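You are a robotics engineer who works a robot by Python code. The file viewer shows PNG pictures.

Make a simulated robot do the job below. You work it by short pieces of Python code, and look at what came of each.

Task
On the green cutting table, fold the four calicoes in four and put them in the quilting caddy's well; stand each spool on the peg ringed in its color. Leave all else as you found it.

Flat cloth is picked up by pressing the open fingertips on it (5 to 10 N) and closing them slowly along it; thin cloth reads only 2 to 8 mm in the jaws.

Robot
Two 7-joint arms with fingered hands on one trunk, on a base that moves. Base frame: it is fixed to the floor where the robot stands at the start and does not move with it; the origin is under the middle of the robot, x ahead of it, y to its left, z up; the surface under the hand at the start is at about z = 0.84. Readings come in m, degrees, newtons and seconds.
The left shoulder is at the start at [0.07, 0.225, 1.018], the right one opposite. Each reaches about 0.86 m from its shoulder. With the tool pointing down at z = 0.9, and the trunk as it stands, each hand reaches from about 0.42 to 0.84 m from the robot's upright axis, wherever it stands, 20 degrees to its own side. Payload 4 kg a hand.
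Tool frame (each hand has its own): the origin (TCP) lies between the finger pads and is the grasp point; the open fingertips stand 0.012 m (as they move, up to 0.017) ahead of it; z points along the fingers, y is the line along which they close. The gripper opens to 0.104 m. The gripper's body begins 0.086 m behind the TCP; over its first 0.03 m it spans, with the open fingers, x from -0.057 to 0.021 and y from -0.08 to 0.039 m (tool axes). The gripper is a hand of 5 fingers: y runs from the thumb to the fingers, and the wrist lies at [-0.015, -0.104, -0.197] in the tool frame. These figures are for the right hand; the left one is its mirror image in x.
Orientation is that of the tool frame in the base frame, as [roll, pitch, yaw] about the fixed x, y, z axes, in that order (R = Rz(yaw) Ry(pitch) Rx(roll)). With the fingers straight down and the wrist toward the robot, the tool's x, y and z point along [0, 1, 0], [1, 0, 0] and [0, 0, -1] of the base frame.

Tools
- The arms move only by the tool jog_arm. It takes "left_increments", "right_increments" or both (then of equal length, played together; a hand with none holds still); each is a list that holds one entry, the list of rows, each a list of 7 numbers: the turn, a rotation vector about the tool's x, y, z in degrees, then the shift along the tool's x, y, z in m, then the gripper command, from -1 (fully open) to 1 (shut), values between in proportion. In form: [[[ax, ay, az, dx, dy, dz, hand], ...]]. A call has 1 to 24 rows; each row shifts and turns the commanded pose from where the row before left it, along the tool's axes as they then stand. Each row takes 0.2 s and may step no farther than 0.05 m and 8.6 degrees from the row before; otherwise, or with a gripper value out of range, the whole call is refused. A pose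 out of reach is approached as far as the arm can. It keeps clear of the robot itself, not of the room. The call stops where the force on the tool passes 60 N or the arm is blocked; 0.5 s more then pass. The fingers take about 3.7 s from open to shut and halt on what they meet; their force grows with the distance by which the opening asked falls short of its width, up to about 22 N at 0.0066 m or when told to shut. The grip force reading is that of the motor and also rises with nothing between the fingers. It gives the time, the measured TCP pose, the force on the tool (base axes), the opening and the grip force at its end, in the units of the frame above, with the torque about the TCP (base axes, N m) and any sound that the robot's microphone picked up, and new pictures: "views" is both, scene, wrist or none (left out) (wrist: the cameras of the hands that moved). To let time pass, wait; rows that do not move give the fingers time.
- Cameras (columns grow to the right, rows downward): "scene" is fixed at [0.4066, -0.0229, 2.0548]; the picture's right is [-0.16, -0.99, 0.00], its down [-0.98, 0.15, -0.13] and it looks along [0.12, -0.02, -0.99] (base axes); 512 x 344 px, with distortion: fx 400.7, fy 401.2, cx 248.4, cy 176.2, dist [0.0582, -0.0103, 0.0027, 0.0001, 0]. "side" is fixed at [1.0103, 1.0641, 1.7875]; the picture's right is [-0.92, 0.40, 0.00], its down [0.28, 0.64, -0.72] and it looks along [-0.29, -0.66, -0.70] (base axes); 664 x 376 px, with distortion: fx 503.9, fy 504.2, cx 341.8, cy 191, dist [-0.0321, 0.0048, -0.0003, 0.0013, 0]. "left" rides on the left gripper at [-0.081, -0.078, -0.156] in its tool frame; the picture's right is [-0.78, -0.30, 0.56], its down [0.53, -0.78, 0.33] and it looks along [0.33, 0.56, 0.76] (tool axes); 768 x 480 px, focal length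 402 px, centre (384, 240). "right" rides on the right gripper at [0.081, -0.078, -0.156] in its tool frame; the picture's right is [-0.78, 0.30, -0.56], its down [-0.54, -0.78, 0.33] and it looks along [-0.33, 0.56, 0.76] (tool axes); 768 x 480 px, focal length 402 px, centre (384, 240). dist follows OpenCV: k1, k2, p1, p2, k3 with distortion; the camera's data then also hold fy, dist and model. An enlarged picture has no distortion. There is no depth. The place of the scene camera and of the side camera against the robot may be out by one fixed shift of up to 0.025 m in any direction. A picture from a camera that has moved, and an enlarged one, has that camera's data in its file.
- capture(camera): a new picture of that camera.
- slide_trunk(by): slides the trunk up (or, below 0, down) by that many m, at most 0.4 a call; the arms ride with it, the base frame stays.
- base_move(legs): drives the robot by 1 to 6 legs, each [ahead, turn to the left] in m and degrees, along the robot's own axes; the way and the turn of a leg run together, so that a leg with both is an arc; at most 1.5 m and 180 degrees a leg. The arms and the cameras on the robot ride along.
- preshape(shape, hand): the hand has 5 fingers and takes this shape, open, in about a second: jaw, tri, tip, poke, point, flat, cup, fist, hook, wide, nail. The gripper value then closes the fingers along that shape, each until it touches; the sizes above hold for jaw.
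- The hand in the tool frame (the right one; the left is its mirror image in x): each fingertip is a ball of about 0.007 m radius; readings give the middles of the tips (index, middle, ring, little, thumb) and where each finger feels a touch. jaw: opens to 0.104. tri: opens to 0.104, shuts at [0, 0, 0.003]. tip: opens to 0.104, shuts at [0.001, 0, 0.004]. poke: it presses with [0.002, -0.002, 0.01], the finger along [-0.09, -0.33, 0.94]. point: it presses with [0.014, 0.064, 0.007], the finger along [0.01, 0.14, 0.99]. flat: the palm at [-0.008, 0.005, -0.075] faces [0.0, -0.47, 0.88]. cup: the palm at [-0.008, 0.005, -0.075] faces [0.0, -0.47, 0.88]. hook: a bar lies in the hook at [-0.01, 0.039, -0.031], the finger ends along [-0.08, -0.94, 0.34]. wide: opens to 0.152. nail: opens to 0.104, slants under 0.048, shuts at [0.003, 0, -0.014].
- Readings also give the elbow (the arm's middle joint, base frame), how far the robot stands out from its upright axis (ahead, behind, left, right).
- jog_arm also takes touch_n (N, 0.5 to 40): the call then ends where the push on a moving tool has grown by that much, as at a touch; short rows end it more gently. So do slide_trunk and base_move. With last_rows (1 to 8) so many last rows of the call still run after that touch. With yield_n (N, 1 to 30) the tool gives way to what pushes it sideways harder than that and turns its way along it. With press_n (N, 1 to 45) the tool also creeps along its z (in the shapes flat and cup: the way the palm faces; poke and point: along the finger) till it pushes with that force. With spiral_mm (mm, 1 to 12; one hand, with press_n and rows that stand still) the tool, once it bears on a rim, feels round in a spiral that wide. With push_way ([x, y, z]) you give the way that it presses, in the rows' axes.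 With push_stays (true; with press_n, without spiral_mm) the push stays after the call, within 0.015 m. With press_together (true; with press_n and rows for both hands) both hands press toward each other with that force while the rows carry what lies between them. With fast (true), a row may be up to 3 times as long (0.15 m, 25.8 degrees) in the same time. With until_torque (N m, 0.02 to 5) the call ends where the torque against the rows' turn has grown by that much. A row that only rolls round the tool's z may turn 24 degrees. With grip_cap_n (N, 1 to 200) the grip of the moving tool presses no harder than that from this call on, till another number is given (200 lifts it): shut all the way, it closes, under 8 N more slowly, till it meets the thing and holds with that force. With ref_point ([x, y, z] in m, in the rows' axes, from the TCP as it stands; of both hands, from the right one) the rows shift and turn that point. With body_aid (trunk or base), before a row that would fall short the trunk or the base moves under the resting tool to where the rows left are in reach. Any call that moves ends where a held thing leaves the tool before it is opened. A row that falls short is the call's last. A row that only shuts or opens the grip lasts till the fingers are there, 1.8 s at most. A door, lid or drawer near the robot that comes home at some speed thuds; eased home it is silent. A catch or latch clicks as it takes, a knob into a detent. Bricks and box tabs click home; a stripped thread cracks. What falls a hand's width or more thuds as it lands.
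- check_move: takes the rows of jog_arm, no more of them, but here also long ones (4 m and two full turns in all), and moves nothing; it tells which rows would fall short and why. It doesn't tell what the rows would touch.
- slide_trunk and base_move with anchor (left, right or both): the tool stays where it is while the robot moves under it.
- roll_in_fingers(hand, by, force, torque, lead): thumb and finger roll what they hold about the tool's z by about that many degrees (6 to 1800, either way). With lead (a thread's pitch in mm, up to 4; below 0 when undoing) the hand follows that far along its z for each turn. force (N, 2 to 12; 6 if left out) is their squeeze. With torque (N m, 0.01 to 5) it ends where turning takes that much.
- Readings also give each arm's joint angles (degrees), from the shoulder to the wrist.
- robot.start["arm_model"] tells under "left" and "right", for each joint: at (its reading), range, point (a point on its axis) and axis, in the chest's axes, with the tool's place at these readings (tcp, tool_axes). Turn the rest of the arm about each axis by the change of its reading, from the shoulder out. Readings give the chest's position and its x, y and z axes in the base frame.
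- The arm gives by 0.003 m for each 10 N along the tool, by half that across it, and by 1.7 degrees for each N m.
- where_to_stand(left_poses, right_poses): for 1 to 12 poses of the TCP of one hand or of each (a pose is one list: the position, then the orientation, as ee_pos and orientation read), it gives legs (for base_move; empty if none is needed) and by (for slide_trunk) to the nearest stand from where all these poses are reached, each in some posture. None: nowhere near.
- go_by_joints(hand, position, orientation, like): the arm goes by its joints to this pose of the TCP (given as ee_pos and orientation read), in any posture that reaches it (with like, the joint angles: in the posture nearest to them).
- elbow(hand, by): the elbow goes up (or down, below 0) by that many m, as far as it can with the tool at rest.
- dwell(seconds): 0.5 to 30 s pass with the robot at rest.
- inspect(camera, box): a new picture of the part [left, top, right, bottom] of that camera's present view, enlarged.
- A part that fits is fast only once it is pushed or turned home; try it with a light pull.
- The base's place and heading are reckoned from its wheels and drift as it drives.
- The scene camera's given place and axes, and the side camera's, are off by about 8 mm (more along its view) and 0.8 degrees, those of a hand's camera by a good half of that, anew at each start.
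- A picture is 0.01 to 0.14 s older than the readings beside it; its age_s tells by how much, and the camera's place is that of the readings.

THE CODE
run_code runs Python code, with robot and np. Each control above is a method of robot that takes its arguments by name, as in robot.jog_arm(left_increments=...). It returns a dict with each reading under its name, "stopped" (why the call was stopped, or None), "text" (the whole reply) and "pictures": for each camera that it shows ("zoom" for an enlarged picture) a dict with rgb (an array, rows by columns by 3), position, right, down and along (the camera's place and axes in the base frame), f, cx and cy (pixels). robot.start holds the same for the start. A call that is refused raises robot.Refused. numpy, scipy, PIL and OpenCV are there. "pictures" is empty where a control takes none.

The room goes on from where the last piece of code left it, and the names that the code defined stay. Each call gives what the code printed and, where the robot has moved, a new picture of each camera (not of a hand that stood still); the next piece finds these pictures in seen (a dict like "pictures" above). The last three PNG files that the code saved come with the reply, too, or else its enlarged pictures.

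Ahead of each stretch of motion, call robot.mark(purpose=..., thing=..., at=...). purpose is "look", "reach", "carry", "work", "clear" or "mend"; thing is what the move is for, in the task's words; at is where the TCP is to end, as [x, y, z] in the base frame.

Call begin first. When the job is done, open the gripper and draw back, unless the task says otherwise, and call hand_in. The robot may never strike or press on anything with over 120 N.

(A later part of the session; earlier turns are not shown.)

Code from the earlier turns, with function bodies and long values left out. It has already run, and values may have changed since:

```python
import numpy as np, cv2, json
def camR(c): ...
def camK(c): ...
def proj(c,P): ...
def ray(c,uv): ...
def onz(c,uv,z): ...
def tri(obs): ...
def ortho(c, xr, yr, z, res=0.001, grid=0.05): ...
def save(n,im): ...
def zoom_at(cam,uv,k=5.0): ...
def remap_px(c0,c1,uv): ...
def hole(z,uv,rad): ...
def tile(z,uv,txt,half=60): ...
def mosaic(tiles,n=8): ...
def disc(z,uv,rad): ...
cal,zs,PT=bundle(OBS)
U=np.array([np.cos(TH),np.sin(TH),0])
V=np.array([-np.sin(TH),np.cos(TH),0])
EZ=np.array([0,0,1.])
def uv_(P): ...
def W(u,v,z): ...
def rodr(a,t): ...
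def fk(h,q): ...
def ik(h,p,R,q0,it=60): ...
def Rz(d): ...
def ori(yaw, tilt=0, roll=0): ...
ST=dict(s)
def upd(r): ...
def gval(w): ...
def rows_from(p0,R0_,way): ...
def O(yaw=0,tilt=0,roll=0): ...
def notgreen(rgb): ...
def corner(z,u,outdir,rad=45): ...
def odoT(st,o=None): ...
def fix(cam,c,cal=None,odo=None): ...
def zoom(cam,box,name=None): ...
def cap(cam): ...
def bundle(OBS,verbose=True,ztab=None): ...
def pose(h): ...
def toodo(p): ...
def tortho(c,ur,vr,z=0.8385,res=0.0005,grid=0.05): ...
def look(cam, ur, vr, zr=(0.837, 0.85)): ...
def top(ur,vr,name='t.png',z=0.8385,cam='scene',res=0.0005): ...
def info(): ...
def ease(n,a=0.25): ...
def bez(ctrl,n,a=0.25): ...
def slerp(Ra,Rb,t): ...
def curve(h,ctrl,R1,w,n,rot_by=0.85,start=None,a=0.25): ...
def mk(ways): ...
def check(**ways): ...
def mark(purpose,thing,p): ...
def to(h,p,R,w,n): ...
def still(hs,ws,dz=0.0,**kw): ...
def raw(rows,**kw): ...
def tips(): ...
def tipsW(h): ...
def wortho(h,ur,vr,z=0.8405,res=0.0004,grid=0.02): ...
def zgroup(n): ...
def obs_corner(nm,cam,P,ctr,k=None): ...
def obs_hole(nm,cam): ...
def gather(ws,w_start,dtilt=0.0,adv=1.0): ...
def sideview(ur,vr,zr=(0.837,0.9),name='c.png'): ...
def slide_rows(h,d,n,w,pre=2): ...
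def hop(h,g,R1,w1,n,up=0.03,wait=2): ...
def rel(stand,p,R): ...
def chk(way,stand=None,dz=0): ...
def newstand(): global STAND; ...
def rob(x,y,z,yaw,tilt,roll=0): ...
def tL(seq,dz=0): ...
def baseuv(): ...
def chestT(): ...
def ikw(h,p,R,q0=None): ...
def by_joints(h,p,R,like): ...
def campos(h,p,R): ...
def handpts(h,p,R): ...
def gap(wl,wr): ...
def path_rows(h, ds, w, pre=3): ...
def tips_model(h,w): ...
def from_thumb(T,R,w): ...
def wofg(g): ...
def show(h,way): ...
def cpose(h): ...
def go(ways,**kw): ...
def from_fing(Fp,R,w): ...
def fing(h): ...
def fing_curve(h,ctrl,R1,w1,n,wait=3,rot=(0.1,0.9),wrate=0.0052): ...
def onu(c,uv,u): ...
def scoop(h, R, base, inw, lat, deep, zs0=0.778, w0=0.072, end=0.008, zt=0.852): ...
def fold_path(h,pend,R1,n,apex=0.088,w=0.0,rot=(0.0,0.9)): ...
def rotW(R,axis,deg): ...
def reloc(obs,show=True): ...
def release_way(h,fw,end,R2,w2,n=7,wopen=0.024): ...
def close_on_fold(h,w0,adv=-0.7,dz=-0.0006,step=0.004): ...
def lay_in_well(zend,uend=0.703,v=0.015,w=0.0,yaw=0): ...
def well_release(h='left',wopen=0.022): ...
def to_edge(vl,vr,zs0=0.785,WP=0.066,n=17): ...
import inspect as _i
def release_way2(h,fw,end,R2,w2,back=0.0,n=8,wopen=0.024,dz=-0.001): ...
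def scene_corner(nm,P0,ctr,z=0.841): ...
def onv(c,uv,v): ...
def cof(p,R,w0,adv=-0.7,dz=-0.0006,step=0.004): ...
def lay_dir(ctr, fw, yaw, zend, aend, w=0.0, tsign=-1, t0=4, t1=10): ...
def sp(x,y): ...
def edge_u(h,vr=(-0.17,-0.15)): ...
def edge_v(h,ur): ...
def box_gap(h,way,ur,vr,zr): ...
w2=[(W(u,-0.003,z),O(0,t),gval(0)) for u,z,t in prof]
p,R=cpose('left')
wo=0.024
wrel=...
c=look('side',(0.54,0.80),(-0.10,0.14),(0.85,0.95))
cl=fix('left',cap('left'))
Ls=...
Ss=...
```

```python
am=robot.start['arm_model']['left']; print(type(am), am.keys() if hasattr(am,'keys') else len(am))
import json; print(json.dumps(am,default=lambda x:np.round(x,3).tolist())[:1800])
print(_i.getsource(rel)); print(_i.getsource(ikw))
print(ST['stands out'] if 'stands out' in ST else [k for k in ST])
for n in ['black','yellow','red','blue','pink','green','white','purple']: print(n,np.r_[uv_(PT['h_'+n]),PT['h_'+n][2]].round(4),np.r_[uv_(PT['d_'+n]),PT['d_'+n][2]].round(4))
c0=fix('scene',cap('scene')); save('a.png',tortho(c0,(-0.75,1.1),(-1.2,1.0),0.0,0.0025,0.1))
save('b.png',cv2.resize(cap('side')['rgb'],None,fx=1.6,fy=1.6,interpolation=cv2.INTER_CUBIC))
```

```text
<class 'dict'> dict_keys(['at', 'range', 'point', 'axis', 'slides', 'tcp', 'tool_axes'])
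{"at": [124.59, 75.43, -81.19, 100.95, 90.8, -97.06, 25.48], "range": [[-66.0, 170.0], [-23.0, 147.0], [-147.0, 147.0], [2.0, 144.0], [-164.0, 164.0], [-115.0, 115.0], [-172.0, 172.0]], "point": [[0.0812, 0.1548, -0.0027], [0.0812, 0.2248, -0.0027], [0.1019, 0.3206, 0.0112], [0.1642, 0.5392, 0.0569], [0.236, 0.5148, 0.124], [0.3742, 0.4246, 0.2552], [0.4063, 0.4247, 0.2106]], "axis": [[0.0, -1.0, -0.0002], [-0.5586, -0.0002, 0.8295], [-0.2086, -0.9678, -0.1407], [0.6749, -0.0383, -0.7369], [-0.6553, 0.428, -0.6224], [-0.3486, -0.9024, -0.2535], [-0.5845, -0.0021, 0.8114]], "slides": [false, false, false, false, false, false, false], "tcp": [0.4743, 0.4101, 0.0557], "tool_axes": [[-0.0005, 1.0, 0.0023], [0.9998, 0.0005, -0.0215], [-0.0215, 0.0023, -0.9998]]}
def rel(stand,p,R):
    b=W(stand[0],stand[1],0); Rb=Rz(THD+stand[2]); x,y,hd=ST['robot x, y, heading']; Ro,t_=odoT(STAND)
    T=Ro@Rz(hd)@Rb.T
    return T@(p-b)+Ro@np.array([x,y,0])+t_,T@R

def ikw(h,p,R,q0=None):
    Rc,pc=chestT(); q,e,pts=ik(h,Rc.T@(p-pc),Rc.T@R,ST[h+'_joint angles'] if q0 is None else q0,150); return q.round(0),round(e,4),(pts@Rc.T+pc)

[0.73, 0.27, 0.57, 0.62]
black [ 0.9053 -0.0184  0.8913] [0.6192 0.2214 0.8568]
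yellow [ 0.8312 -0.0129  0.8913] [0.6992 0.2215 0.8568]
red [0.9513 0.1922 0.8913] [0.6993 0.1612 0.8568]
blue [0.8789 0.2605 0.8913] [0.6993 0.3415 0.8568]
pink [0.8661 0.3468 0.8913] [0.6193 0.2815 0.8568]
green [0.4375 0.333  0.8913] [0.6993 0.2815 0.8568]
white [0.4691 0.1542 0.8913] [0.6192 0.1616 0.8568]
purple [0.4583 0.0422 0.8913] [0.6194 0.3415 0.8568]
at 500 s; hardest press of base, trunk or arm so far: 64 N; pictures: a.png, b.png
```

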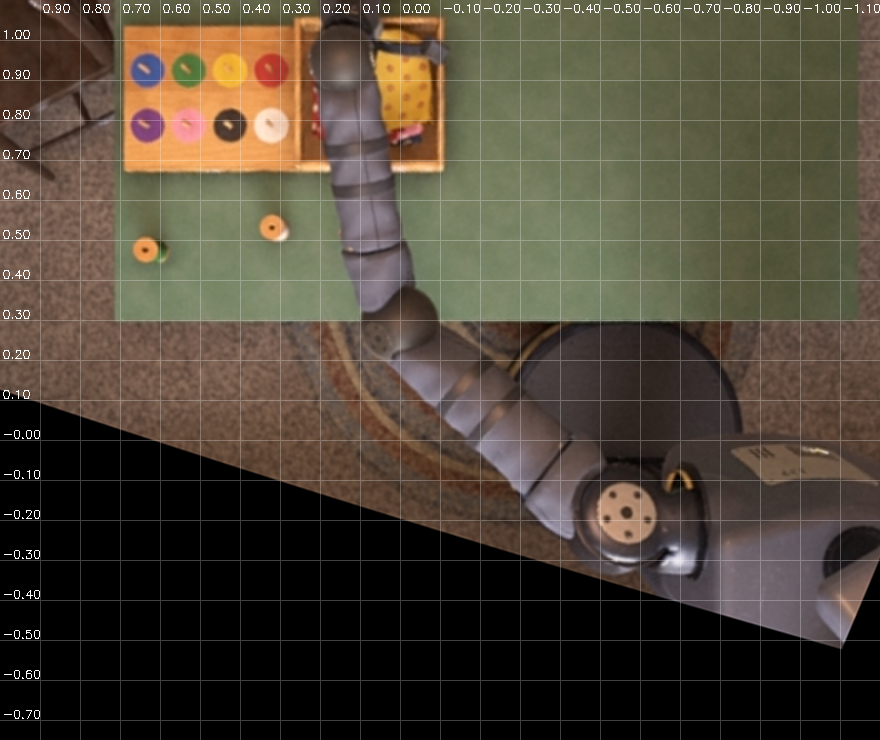

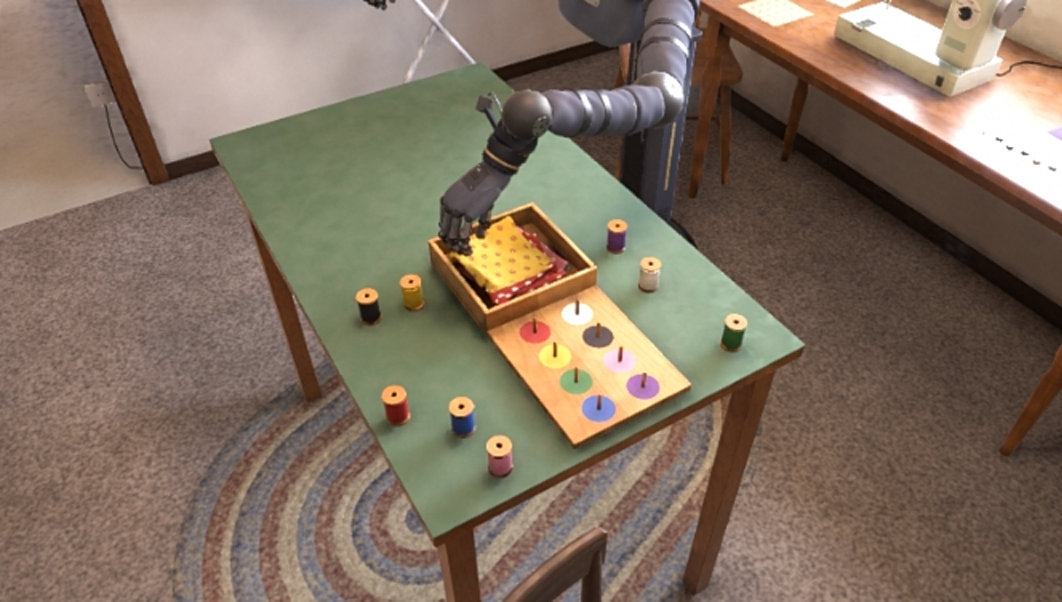

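```python
wl=curve('left',[W(0.70,-0.02,1.01),W(0.56,-0.20,1.01),W(0.53,-0.29,1.005)],O(-20,0),0.06,14,rot_by=1.0)
if check(left=wl):
    mark('clear','yellow calico',wl[-1][0])
    r=go({'left':wl}); info(); print(uv_(np.array(ST['left_elbow'])))
    r=upd(robot.preshape(shape='tri',hand='left')); print(r['text'])
    top((0.53,0.80),(-0.12,0.15),z=0.89,res=0.0004)
    sideview((0.54,0.80),(-0.10,0.14),(0.85,0.95))
```

```text
left_increments 14 max step 0.0327 1.43
every row is in reach
  > hardest press of base, trunk or arm so far: 64 N
  > stops so far: 2, the hardest at 74 N
left uvz [ 0.5304 -0.2898  1.0039] F [1.3, -1.4, -0.9] w 0.0583 g 0.0 q [54.0, 53.5, -34.9, 128.6, 62.9, -93.3, 36.6] elbow z 1.035
right uvz [ 0.5301 -0.7704  1.0097] F [1.7, 1.2, 0.9] w 0.0301 g 0.1 q [45.3, 73.5, -28.8, 122.8, 83.9, -69.2, 7.6] elbow z 1.082
stopped None clock 503.5
[ 0.2992 -0.0191]
clock: 504.4
left_ee_pos: [0.5627, -0.2194, 1.0037]
left_orientation: [180.0, -0.2, 78.8]
left_contact_force: [1.1, -1.2, -0.7]
left_ft_torque: [0.27, 0.32, 0.06]
left_width: 0.1025
left_grip_force: 0.0
left_shape: tri
left_fingertips: [[-0.009, 0.0573, 0.0039], [0.0081, 0.0582, 0.004], [0.0248, -0.0073, -0.0522], [0.0377, -0.0096, -0.0572], [-0.0001, -0.059, 0.0023]]
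left_joint angles: [53.9, 53.6, -34.8, 128.5, 62.9, -93.2, 36.6]
left_elbow: [0.298, 0.022, 1.035]
right_ee_pos: [0.6338, -0.6951, 1.0097]
right_orientation: [174.9, 0.2, 133.5]
right_contact_force: [1.6, 1.1, 1.1]
right_ft_torque: [-0.19, 0.22, -0.07]
right_width: 0.0301
right_grip_force: 0.0
right_shape: jaw
right_fingertips: [[0.0059, 0.0225, 0.004], [-0.0112, 0.0226, 0.004], [-0.0277, 0.0215, -0.0002], [-0.0414, 0.0254, -0.0116], [-0.0004, -0.0228, 0.003]]
right_joint angles: [45.3, 73.6, -28.8, 122.8, 83.9, -69.2, 7.6]
right_elbow: [0.359, -1.002, 1.082]
trunk travel left (down, up): [-0.637, 0.303]
robot x, y, heading: [0.1264, -0.4928, 8.4]
stands out: [0.55, 0.27, 0.56, 0.62]
chest position: [0.1262, -0.4922, 1.1461]
chest axes: [[0.9892, 0.1463, -0.0001], [-0.1463, 0.9892, 0.0], [0.0001, 0.0, 1.0]]
hardest press of base, trunk or arm so far: 64 N
stops so far: 2, the hardest at 74 N
at 504 s; hardest press of base, trunk or arm so far: 64 N; pictures: scene, left, side, t.png, c.png
```

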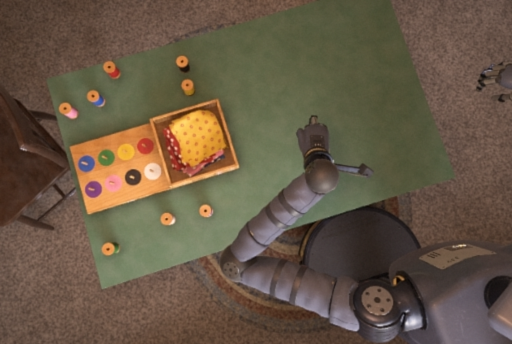

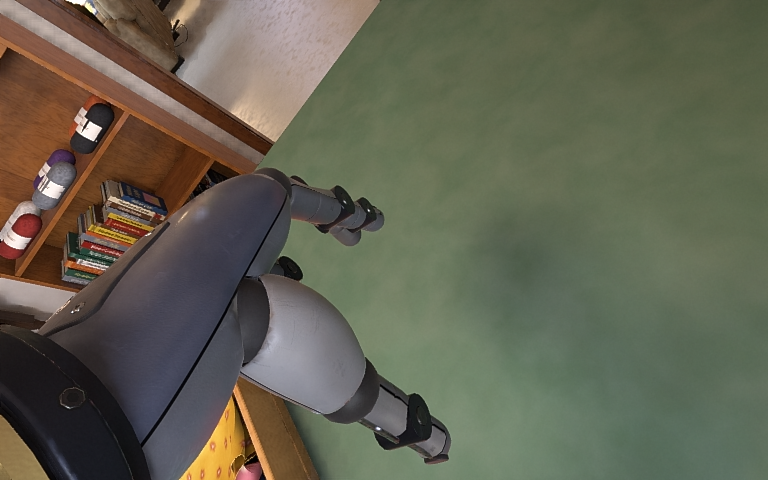

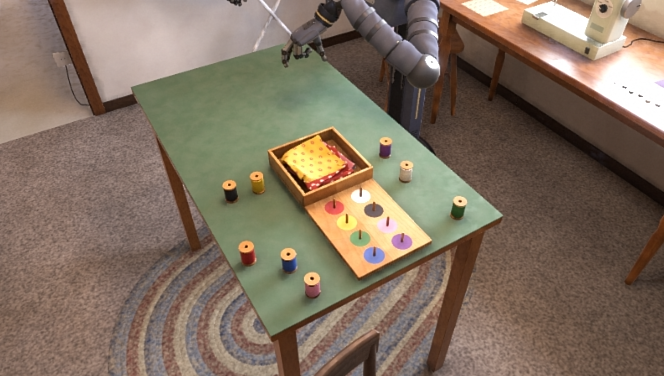

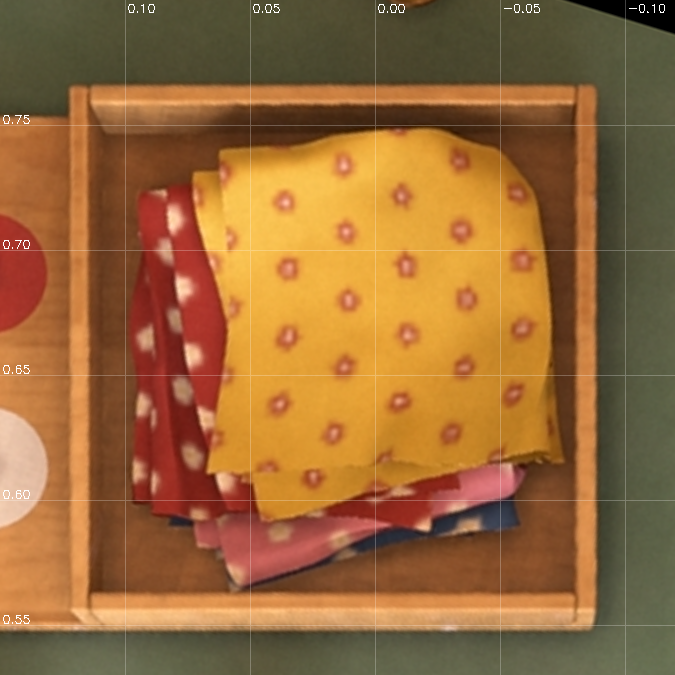

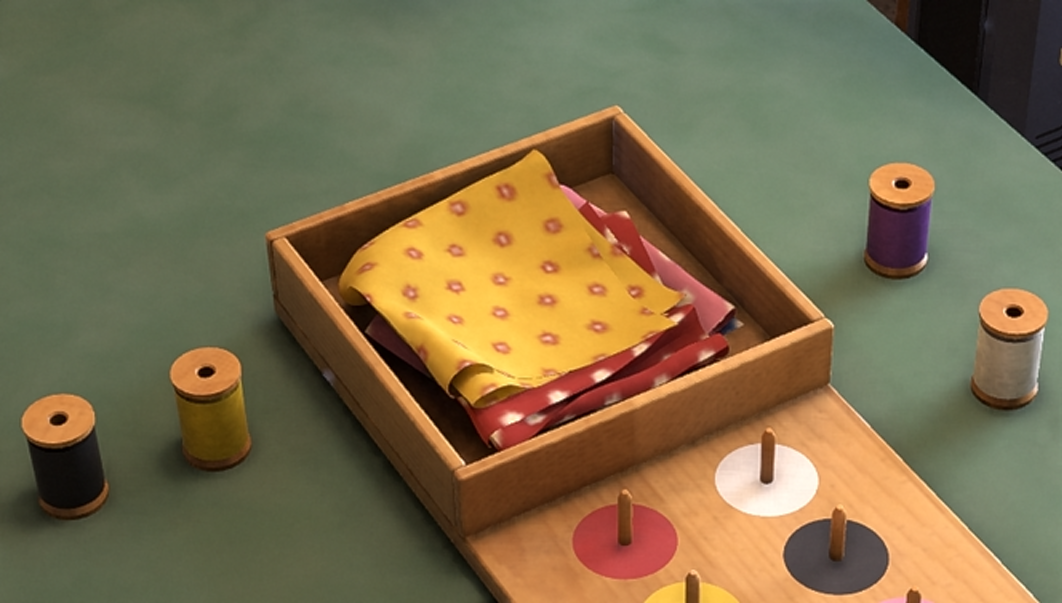

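```python
cs=fix('side',cap('side'))
for nm,px in(('desk leg foot',(692,195)),('desk leg2 foot',(1005,452))): print(nm,uv_(np.ravel(onz(cs,sp(*px),0.0))).round(3))
for zd in(0.72,0.78):
    print(zd,[ (nm,uv_(np.ravel(onz(cs,sp(*px),zd))).round(2).tolist()) for nm,px in(('desk edge a',(720,22)),('desk edge b',(1060,235)),('machine a',(836,36)),('machine b',(945,95)),('machine c',(1000,75)))])
print('chair top',[np.r_[uv_(np.ravel(onz(cs,sp(600,533),z))),z].round(2) for z in(0.8,0.9,1.0)])
c0=fix('scene',cap('scene')); print([np.r_[uv_(np.ravel(onz(c0,(20,192),z))),z].round(2) for z in(0.8,0.9,1.0)])
def tst(stand,p,R):
    t=chk({'left':[(p,R)]},stand); return 'ok' if 'every row' in t else t[:160].replace('left hand would fall short: ','')
for nm in['red','black','pink','blue','yellow']:
    P=PT['h_'+nm].copy(); P[2]=0.882
    for su in(0.12,0.15):
        d=uv_(P)-np.array([su+0.075,0.165]); yaw=np.degrees(np.arctan2(d[1],d[0]))
        print(nm,su,round(yaw),[tst((su,-0.06,0),P,O(yaw,t))[:70] for t in(0,6)])
```

```text
desk leg foot [-0.579 -0.849]
desk leg2 foot [-0.576  0.496]
0.72 [('desk edge a', [-0.5, -0.77]), ('desk edge b', [-0.46, 0.38]), ('machine a', [-0.73, -0.52]), ('machine b', [-0.73, -0.13]), ('machine c', [-0.95, -0.13])]
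0.78 [('desk edge a', [-0.4, -0.67]), ('desk edge b', [-0.37, 0.41]), ('machine a', [-0.63, -0.44]), ('machine b', [-0.62, -0.07]), ('machine c', [-0.83, -0.07])]
chair top [array([0.79, 0.48, 0.8 ]), array([0.83, 0.53, 0.9 ]), array([0.86, 0.57, 1.  ])]
[array([0.69, 0.57, 0.8 ]), array([0.66, 0.52, 0.9 ]), array([0.64, 0.47, 1.  ])]
red 0.12 2 ['row 1 (row 1: the arm is stretched; short by 0.02 m and 1.0 degrees; n', 'ok']
red 0.15 2 ['ok', 'ok']
black 0.12 -14 ['ok', 'ok']
black 0.15 -15 ['ok', 'ok']
pink 0.12 15 ['ok', 'ok']
pink 0.15 16 ['ok', 'ok']
blue 0.12 8 ['ok', 'ok']
blue 0.15 8 ['ok', 'ok']
yellow 0.12 -16 ['ok', 'ok']
yellow 0.15 -16 ['ok', 'ok']
at 504 s; hardest press of base, trunk or arm so far: 64 N; pictures: scene, side
```

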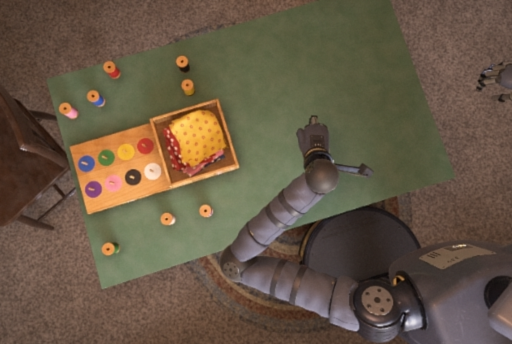

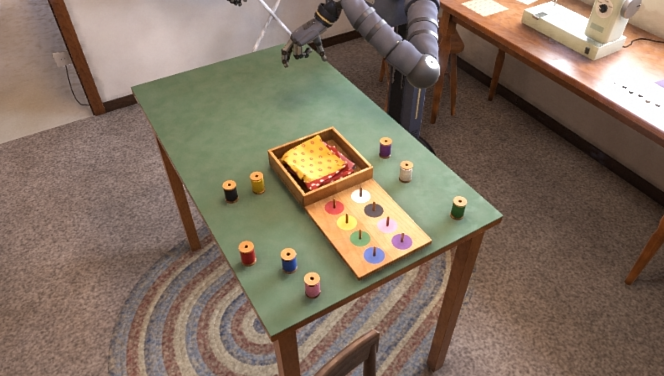

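```python
mark('reach','white spool',W(0.469,0.154,0.882))
r=upd(robot.base_move(legs=[[0,96],[0.44,0],[0,-96]])); print(r['stopped'],r['text'].split('\n')[-3:]); newstand(); info(); print(baseuv(),uv_(np.array(ST['left_elbow'])))
cl=fix('left',cap('left')); im=cl['rgb'].copy()
for n in PT:
    if n[:2] in('h_','d_') or n[0]=='w':
        u=proj(cl,PT[n])[0]
        if 0<u[0]<768 and 0<u[1]<480: cv2.circle(im,(int(u[0]),int(u[1])),3,(0,255,255),-1); cv2.putText(im,n,(int(u[0])+4,int(u[1])),0,0.4,(0,255,255),1)
save('a.png',im)
```

```text
None ['chest axes: [[0.992, 0.1259, -0.0001], [-0.1259, 0.992, -0.0003], [0.0001, 0.0003, 1.0]]', 'hardest press of base, trunk or arm so far: 64 N', 'stops so far: 2, the hardest at 74 N']
left uvz [0.5039 0.1443 1.004 ] F [-0.4, -2.9, 0.0] w 0.1036 g 0.1 q [53.8, 53.6, -34.7, 128.5, 63.3, -92.9, 36.2] elbow z 1.035
right uvz [ 0.4939 -0.3358  1.0101] F [1.3, 0.9, 0.6] w 0.0301 g 0.1 q [46.5, 74.1, -30.4, 122.8, 84.2, -68.5, 7.7] elbow z 1.086
stopped None clock 515.2
(array([ 0.0271, -0.0525]), np.float64(-1.4488596247027816)) [0.272  0.4197]
at 515 s; hardest press of base, trunk or arm so far: 64 N; pictures: scene, right, left, side, a.png
```

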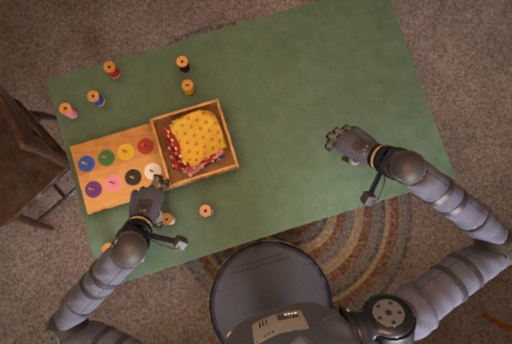

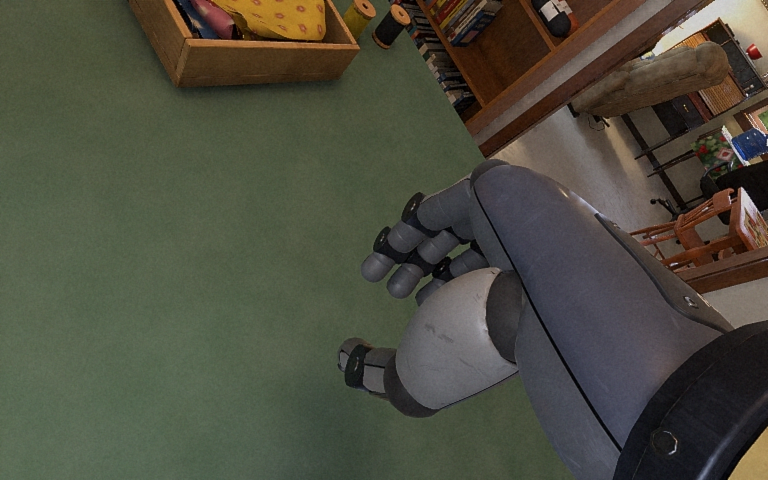

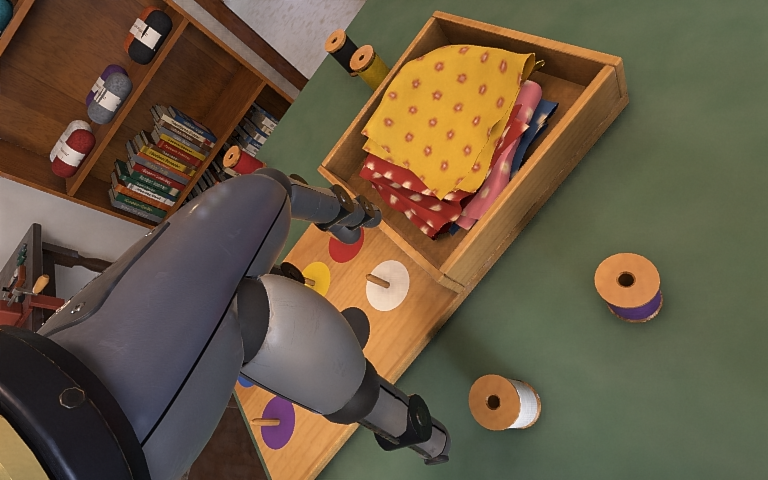

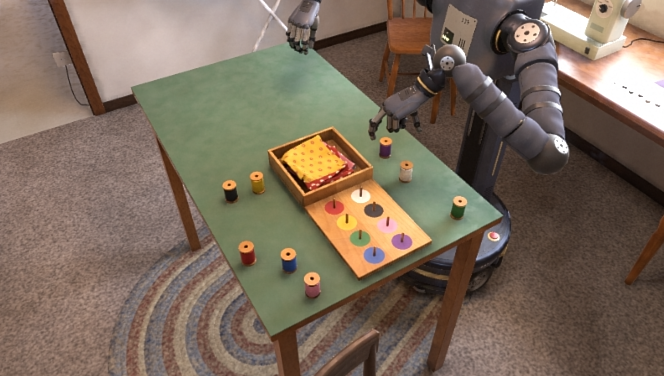

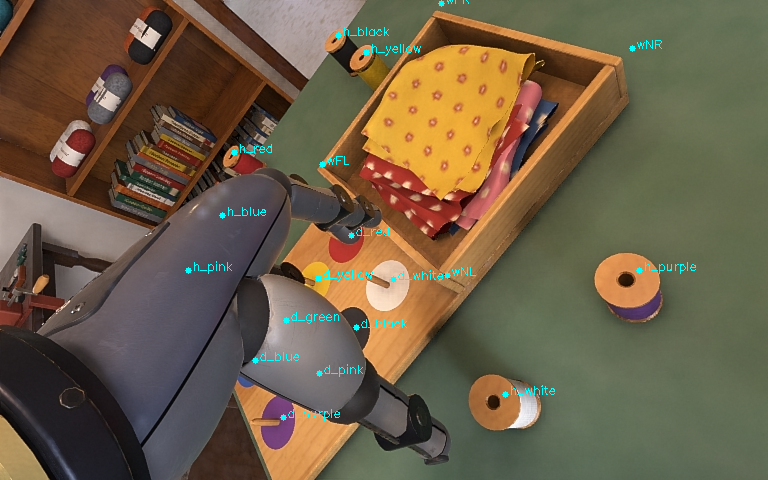

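```python
raw_l=cap('left')
reloc([('h_'+n,'left',raw_l,np.array(px,float)) for n,px in(('purple',(626,279)),('white',(493,402)),('black',(335,40)),('yellow',(361,57)),('red',(231,157)))],show=False)
from scipy.ndimage import map_coordinates, gaussian_filter
from scipy.optimize import minimize
def zoomP(cam,P,k=4):
    c0=fix(cam,cap(cam)); z=zoom_at(cam,proj(c0,P)[0],k); return z,fix(cam,z)
def circ_fit(c,P0,r0,fit_r=True,ang=None,span=0.003,sign=0):
    # horizontal circle at P0's height: maximise the radial colour step
    im=np.dstack([gaussian_filter(c['rgb'][:,:,i].astype(float),1.0) for i in range(3)])
    a=np.radians(np.arange(0,360,5.0)) if ang is None else np.radians(ang); E=np.outer(np.cos(a),U)+np.outer(np.sin(a),V)
    def samp(Q):
        uv=proj(c,Q); return np.stack([map_coordinates(im[:,:,i],[uv[:,1],uv[:,0]],order=1,mode='nearest') for i in range(3)],1)
    def sc(x):
        C=P0+U*x[0]+V*x[1]; r=r0+x[2]; d=samp(C+E*(r-0.0003))-samp(C+E*(r+0.0003))
        g=np.linalg.norm(d,axis=1) if sign==0 else sign*d[:,0]
        return -np.mean(np.clip(g,-60,60))
    gs=np.arange(-span,span+1e-9,0.0004); best=min(((sc([x,y,0]),x,y) for x in gs for y in gs))
    s=minimize(lambda x:sc([x[0]*1e-3,x[1]*1e-3,x[2]*1e-3 if fit_r else 0]),[best[1]*1e3,best[2]*1e3,0],method='Nelder-Mead',options=dict(initial_simplex=np.array([best[1]*1e3,best[2]*1e3,0])+np.vstack([np.zeros(3),np.eye(3)*0.3]),xatol=0.01))
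    return P0+U*s.x[0]*1e-3+V*s.x[1]*1e-3,r0+(s.x[2]*1e-3 if fit_r else 0),-s.fun
def draw_circ(im,c,C,r,col=(0,255,255)):
    a=np.radians(np.arange(0,360,12.0)); 
    for u in proj(c,C+r*(np.outer(np.cos(a),U)+np.outer(np.sin(a),V))): cv2.circle(im,(int(round(u[0])),int(round(u[1]))),1,col,-1)
obs=[];ims=[]
for n in('purple','white','yellow','black'):
    z,c=zoomP('left',PT['h_'+n],5); C,r_,s=circ_fit(c,PT['h_'+n],0.017,sign=1); Ch,rh,sh=circ_fit(c,C,0.0045,sign=-1,span=0.0012)
    print(n,(uv_(C-PT['h_'+n])*1000).round(1),round(r_,4),round(s),(uv_(Ch-C)*1000).round(1),round(rh,4),round(sh))
    im=c['rgb'].copy(); draw_circ(im,c,C,r_); draw_circ(im,c,Ch,rh); ims.append(cv2.resize(im,None,fx=0.6,fy=0.6)); obs.append(('h_'+n,'left',z,proj(c,(C+Ch)/2)[0]))
save('a.png',np.vstack([np.hstack(ims[:2]),np.hstack(ims[2:])]))
reloc(obs,show=False); print(baseuv())
z,c=zoomP('left',PT['d_white']+EZ*0.015,6); save('b.png',c['rgb'])
z,c=zoomP('side',PT['h_white']-EZ*0.025,6); save('c.png',c['rgb'])
```

```text
odo change mm/deg [-0.6  -9.78  0.12] res mm [ 0.1  0.3  0.5 -0.4 -0.8  0.4  0.4  0.4 -0.2 -0.9]
purple [0.2 0.2] 0.017 60 [-0.5  0.1] 0.0041 60
white [0.3 0.4] 0.017 46 [-0.8 -0.2] 0.0044 49
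yellow [ 0.7 -0.1] 0.017 51 [-1.4  0.3] 0.004 51
black [ 0.6 -0.2] 0.0169 23 [-1.6  0.3] 0.0039 42
odo change mm/deg [ 0.21 -0.46  0.03] res mm [ 0.   0.  -0.  -0.1  0.1  0.  -0.1  0. ]
(array([ 0.0253, -0.0626]), np.float64(-1.2990796765619717))
at 515 s; hardest press of base, trunk or arm so far: 64 N; pictures: a.png, b.png, c.png
```

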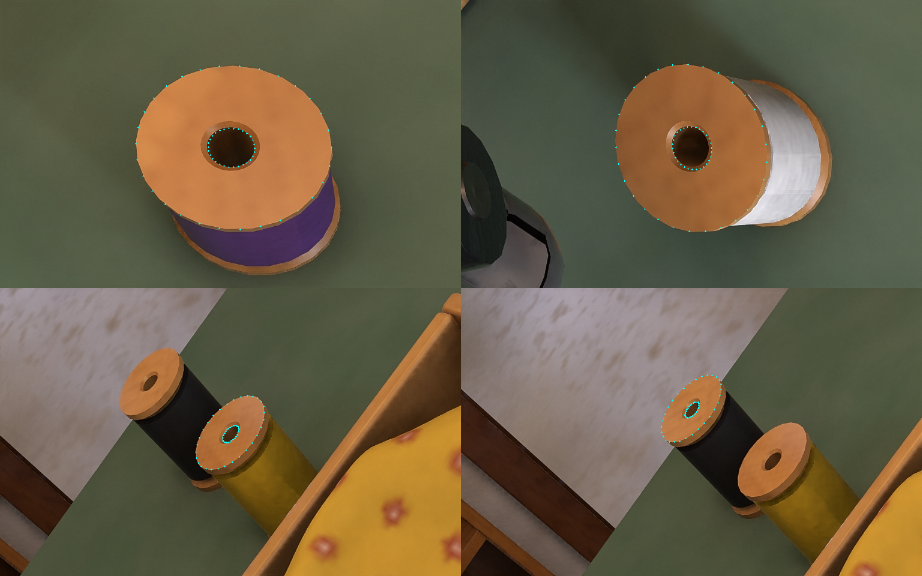

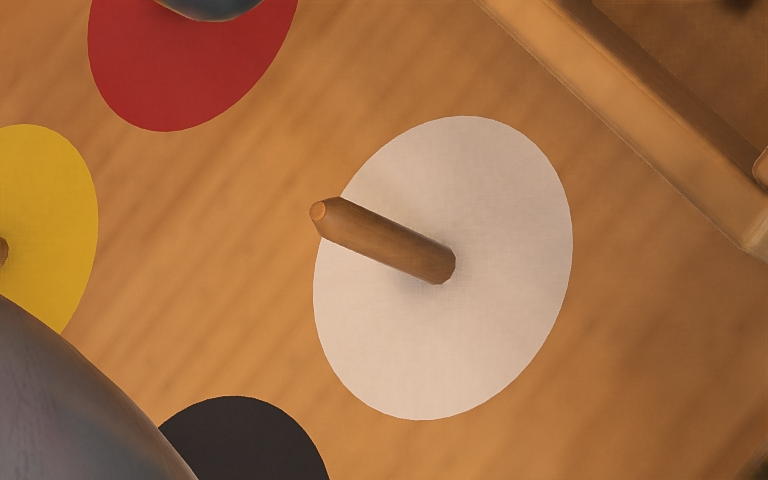

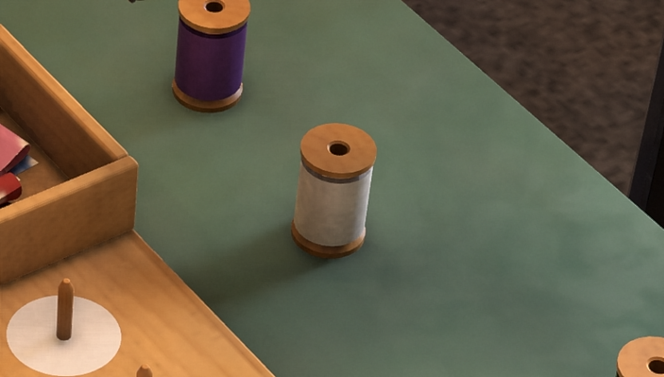

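```python
z,c=zoomP('left',PT['d_white']+EZ*0.015,6)
C,r_,s=circ_fit(c,PT['d_white'],0.022,span=0.002); print('ring',(uv_(C-PT['d_white'])*1000).round(2),r_,s); RRING=r_
hs=np.arange(0.02,0.04,0.0005); d=np.linalg.norm(proj(c,C+np.outer(hs,EZ))-[318,211],axis=1); print('peg height',hs[d.argmin()],d.min()); PEGH=hs[d.argmin()]
ZG=0.881; WO=0.052
mark('reach','white spool',W(*uv_(PT['h_white']),ZG))
r=upd(robot.elbow(hand='left',by=0.05)); info()
def spool_xy(n):
    z,c=zoomP('left',PT['h_'+n],5); C,r_,s=circ_fit(c,PT['h_'+n],0.017,sign=1,fit_r=False,span=0.002); return C,s
C,s=spool_xy('white'); print((uv_(C-PT['h_white'])*1000).round(2),s)
G=np.r_[C[:2],ZG]; RW=O(-10,0)
wl=curve('left',[G+EZ*0.07,G+EZ*0.04,G],RW,WO,12,rot_by=0.7)
if check(left=wl):
    r=go({'left':wl},grip_cap_n=9); info(); print(uv_(np.array(ST['left_elbow'])),ST['left_fingertips'])
    save('a.png',zoom('left',[280,200,560,420])['rgb'])
    sideview((0.42,0.52),(0.11,0.20),(0.84,0.93))
```

```text
ring [0.33 0.13] 0.024982701582538555 57.37319223114101
peg height 0.032500000000000015 1.6572614865486655
left uvz [0.5012 0.1355 1.0039] F [-0.8, -1.6, 0.1] w 0.1036 g 0.1 q [66.2, 61.0, -50.9, 128.5, 67.3, -83.3, 40.6] elbow z 1.085
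right uvz [ 0.4925 -0.3447  1.0101] F [0.5, 0.8, 1.1] w 0.0301 g 0.0 q [46.3, 74.2, -30.5, 122.9, 84.2, -68.3, 7.7] elbow z 1.087
stopped None clock 516.2
[-0.13  0.  ] 44.988277584950225
left_increments 12 max step 0.0133 1.35
every row is in reach
  > hardest press of base, trunk or arm so far: 64 N
  > stops so far: 2, the hardest at 74 N
left uvz [0.4693 0.1543 0.8808] F [-0.2, -0.8, 2.3] w 0.0517 g 0.0 q [49.3, 67.8, -60.7, 135.9, 42.5, -73.0, 58.7] elbow z 1.058
right uvz [ 0.4927 -0.3448  1.0103] F [0.3, 0.7, 1.1] w 0.0301 g 0.2 q [46.5, 74.1, -30.4, 122.8, 84.3, -68.5, 7.7] elbow z 1.086
stopped None clock 518.9
[0.211  0.4604] [[-0.0097, 0.0327, 0.0042], [0.0077, 0.0335, 0.0041], [0.0252, -0.007, -0.055], [0.0362, -0.0084, -0.0608], [0.0004, -0.0344, 0.0027]]
at 519 s; hardest press of base, trunk or arm so far: 64 N; pictures: scene, left, side, a.png, c.png
```

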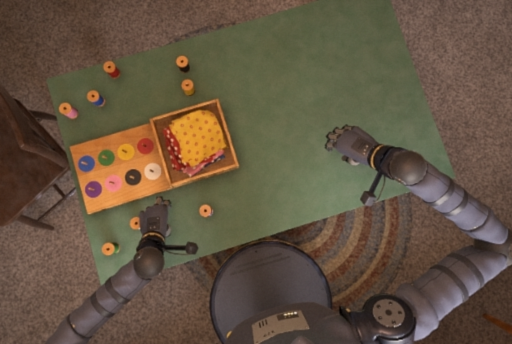

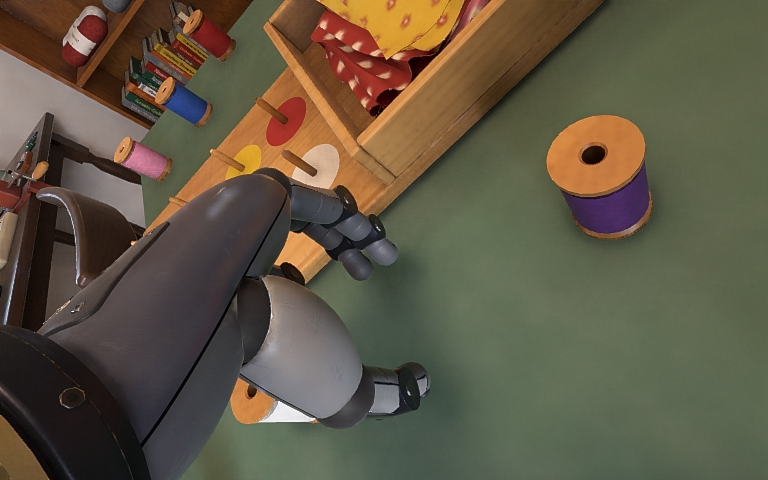

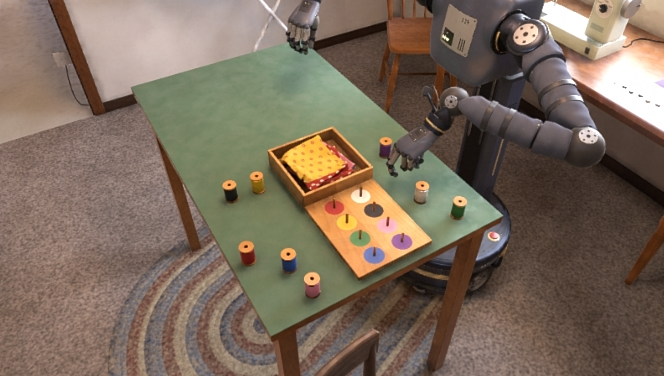

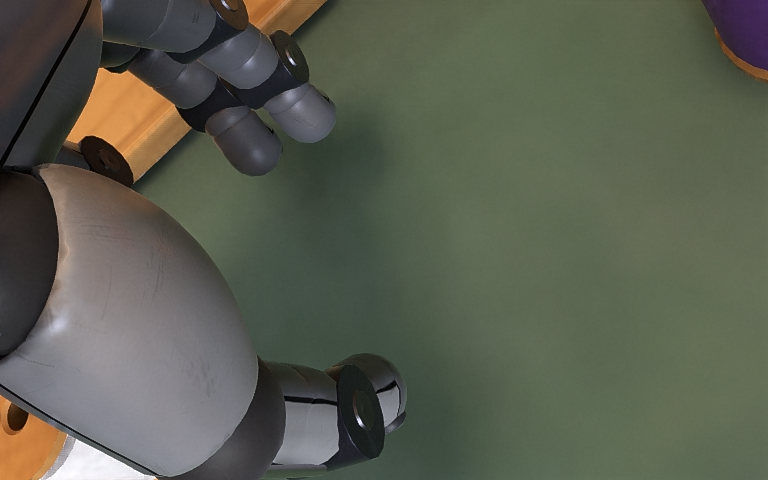

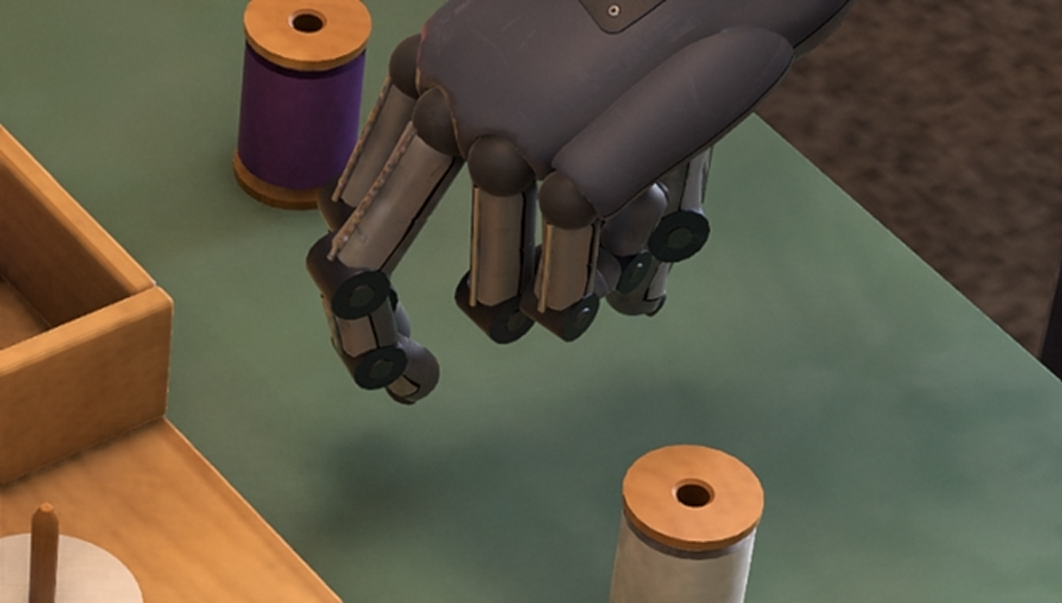

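```python
print(r['text'])
cs=fix('side',cap('side')); P=np.ravel(onz(cs,(421,186),0.8913)); print(uv_(P))
z,c=zoomP('side',P,6); C1,r_,s=circ_fit(c,P,0.017,sign=1,fit_r=False,span=0.006); print('side',uv_(C1).round(4),s)
im=c['rgb'].copy(); draw_circ(im,c,C1,0.017); save('a.png',im)
PT['h_white']=C1
for n in ['black','yellow','red','blue','pink','green','purple']:
    out=[]
    for cam in('side','scene'):
        z,c=zoomP(cam,PT['h_'+n],6); C,r_,s=circ_fit(c,PT['h_'+n],0.017,sign=1,fit_r=False,span=0.003); out+=[(uv_(C-PT['h_'+n])*1000).round(1),round(s)]
    print(n,out)
top((0.38,1.0),(-0.12,0.42),z=0.8913,res=0.0007)
```

```text
clock: 518.9
left_ee_pos: [0.4373, 0.2196, 0.8808]
left_orientation: [179.8, 0.2, 88.5]
left_contact_force: [-0.2, -0.8, 2.3]
left_ft_torque: [0.39, 0.29, 0.09]
left_width: 0.0517
left_grip_force: 0.0
left_shape: tri
left_fingertips: [[-0.0097, 0.0327, 0.0042], [0.0077, 0.0335, 0.0041], [0.0252, -0.007, -0.055], [0.0362, -0.0084, -0.0608], [0.0004, -0.0344, 0.0027]]
left_joint angles: [49.3, 67.8, -60.7, 135.9, 42.5, -73.0, 58.7]
left_elbow: [0.146, 0.485, 1.058]
right_ee_pos: [0.5334, -0.2707, 1.0103]
right_orientation: [174.9, 0.2, 132.4]
right_contact_force: [0.3, 0.7, 1.1]
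right_ft_torque: [-0.16, 0.1, -0.14]
right_width: 0.0301
right_grip_force: 0.2
right_shape: jaw
right_fingertips: [[0.0059, 0.0225, 0.004], [-0.0112, 0.0226, 0.004], [-0.0277, 0.0215, -0.0002], [-0.0414, 0.0254, -0.0116], [-0.0004, -0.0228, 0.003]]
right_joint angles: [46.5, 74.1, -30.4, 122.8, 84.3, -68.5, 7.7]
right_elbow: [0.251, -0.574, 1.086]
left joints allow a turn about the tool's z of: [230.0, -100.0]
trunk travel left (down, up): [-0.637, 0.303]
robot x, y, heading: [0.0298, -0.0598, 7.1]
stands out: [0.54, 0.27, 0.6, 0.62]
chest position: [0.03, -0.0573, 1.1463]
chest axes: [[0.992, 0.126, 0.0001], [-0.126, 0.992, -0.0004], [-0.0002, 0.0003, 1.0]]
hardest press of base, trunk or arm so far: 64 N
stops so far: 2, the hardest at 74 N
[0.4871 0.2395]
side [0.4829 0.2397] 44.098133153824094
black [array([ 0.1, -0.7]), 38, array([ 0.3, -0.2]), 36]
yellow [array([ 0.1, -0.6]), 38, array([ 0.5, -0. ]), 35]
red [array([ 0.1, -0.2]), 40, array([0.6, 0.2]), 28]
blue [array([-0. , -0.2]), 48, array([0.4, 0.1]), 34]
pink [array([-0. , -0.1]), 56, array([0.6, 0.3]), 31]
green [array([-0.4, -0.3]), 46, array([-0.3, -0.3]), 42]
purple [array([-0.3, -0.4]), 31, array([-0. , -0.1]), 49]
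at 519 s; hardest press of base, trunk or arm so far: 64 N; pictures: a.png, t.png
```

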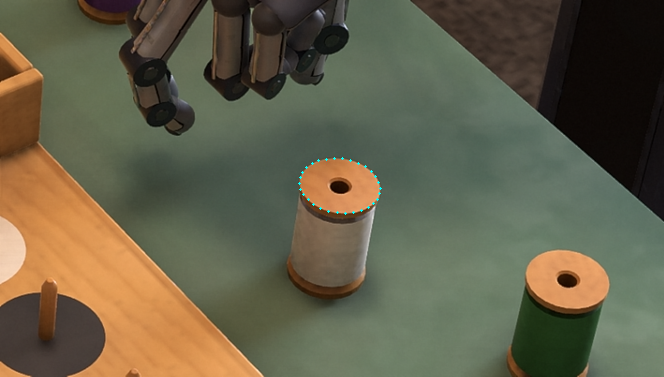

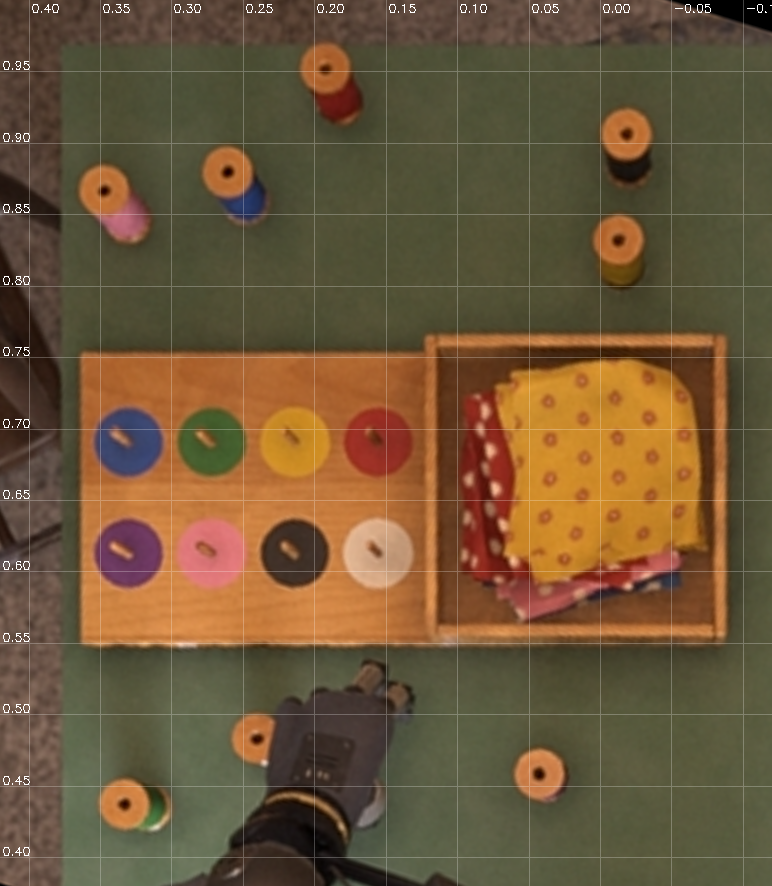

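```python
def spool_look(n,tol=0.003):
    z,c=zoomP('left',PT['h_'+n],4); C,r_,s=circ_fit(c,PT['h_'+n],0.017,sign=1,fit_r=False,span=tol)
    im=c['rgb'].copy(); draw_circ(im,c,C,0.017); return C,s,im
def pick(n,R,save_as='a.png'):
    C,s,im=spool_look(n); print(n,'seen off by',(uv_(C-PT['h_'+n])*1000).round(2),'score',round(s)); save(save_as,im)
    if s<18: print('NOT SURE, no grasp'); return False
    G=np.r_[C[:2],ZG]; p,_=cpose('left')
    w=[(np.r_[(p+(G-p)*min(1,f*2))[:2],p[2]+(ZG-p[2])*f],R,gval(WO)) for f in(0.2,0.45,0.72,0.92,1.0)]+[(G,R,gval(0.02))]*5
    mark('reach',n+' spool',G); r=go({'left':w}); print('w',ST['left_width'],'grip',ST['left_grip_force'],ST['left_contact_force'],ST['left_fingertips'],'elbow',uv_(np.array(ST['left_elbow'])),ST['left_elbow'][2])
    return 0.024<ST['left_width']<0.036 and not r['stopped']
ZH=0.925
G=np.r_[PT['h_white'][:2],ZH]; p,_=cpose('left')
mark('mend','white spool',np.r_[G[:2],ZG])
wl=curve('left',[p+EZ*0.055,G+EZ*0.01,G],O(0,0),WO,8)
r=go({'left':wl}); info()
ok=pick('white',O(0,0)); print(ok)
save('b.png',zoom('left',[300,210,520,420])['rgb'])
```

```text
> hardest press of base, trunk or arm so far: 64 N
  > stops so far: 2, the hardest at 74 N
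left uvz [0.4832 0.2398 0.926 ] F [0.3, -2.6, -0.9] w 0.0517 g 0.0 q [51.5, 80.3, -53.9, 132.7, 54.3, -70.2, 56.0] elbow z 1.107
right uvz [ 0.4926 -0.3447  1.0101] F [0.5, 0.7, 0.9] w 0.0301 g 0.0 q [46.5, 74.1, -30.4, 122.8, 84.3, -68.5, 7.7] elbow z 1.086
stopped None clock 521.0
white seen off by [1.24 1.67] score 42
  > left_touch: [[-0.009, 0.015, 0.0039], [0.0063, 0.0146, 0.0035], -, -, [-0.0001, -0.0154, 0.0027]]
  > hardest press of base, trunk or arm so far: 64 N
  > stops so far: 2, the hardest at 74 N
w 0.0271 grip 8.6 [-1.3, -1.3, 0.3] [[-0.0092, 0.0198, 0.0043], [0.0093, 0.0192, 0.0032], [0.0251, -0.0059, -0.0632], [0.0369, -0.0062, -0.0689], [-0.0001, -0.0219, 0.0031]] elbow [0.1607 0.4835] 1.097
True
at 524 s; hardest press of base, trunk or arm so far: 64 N; pictures: scene, left, side, a.png, b.png
```

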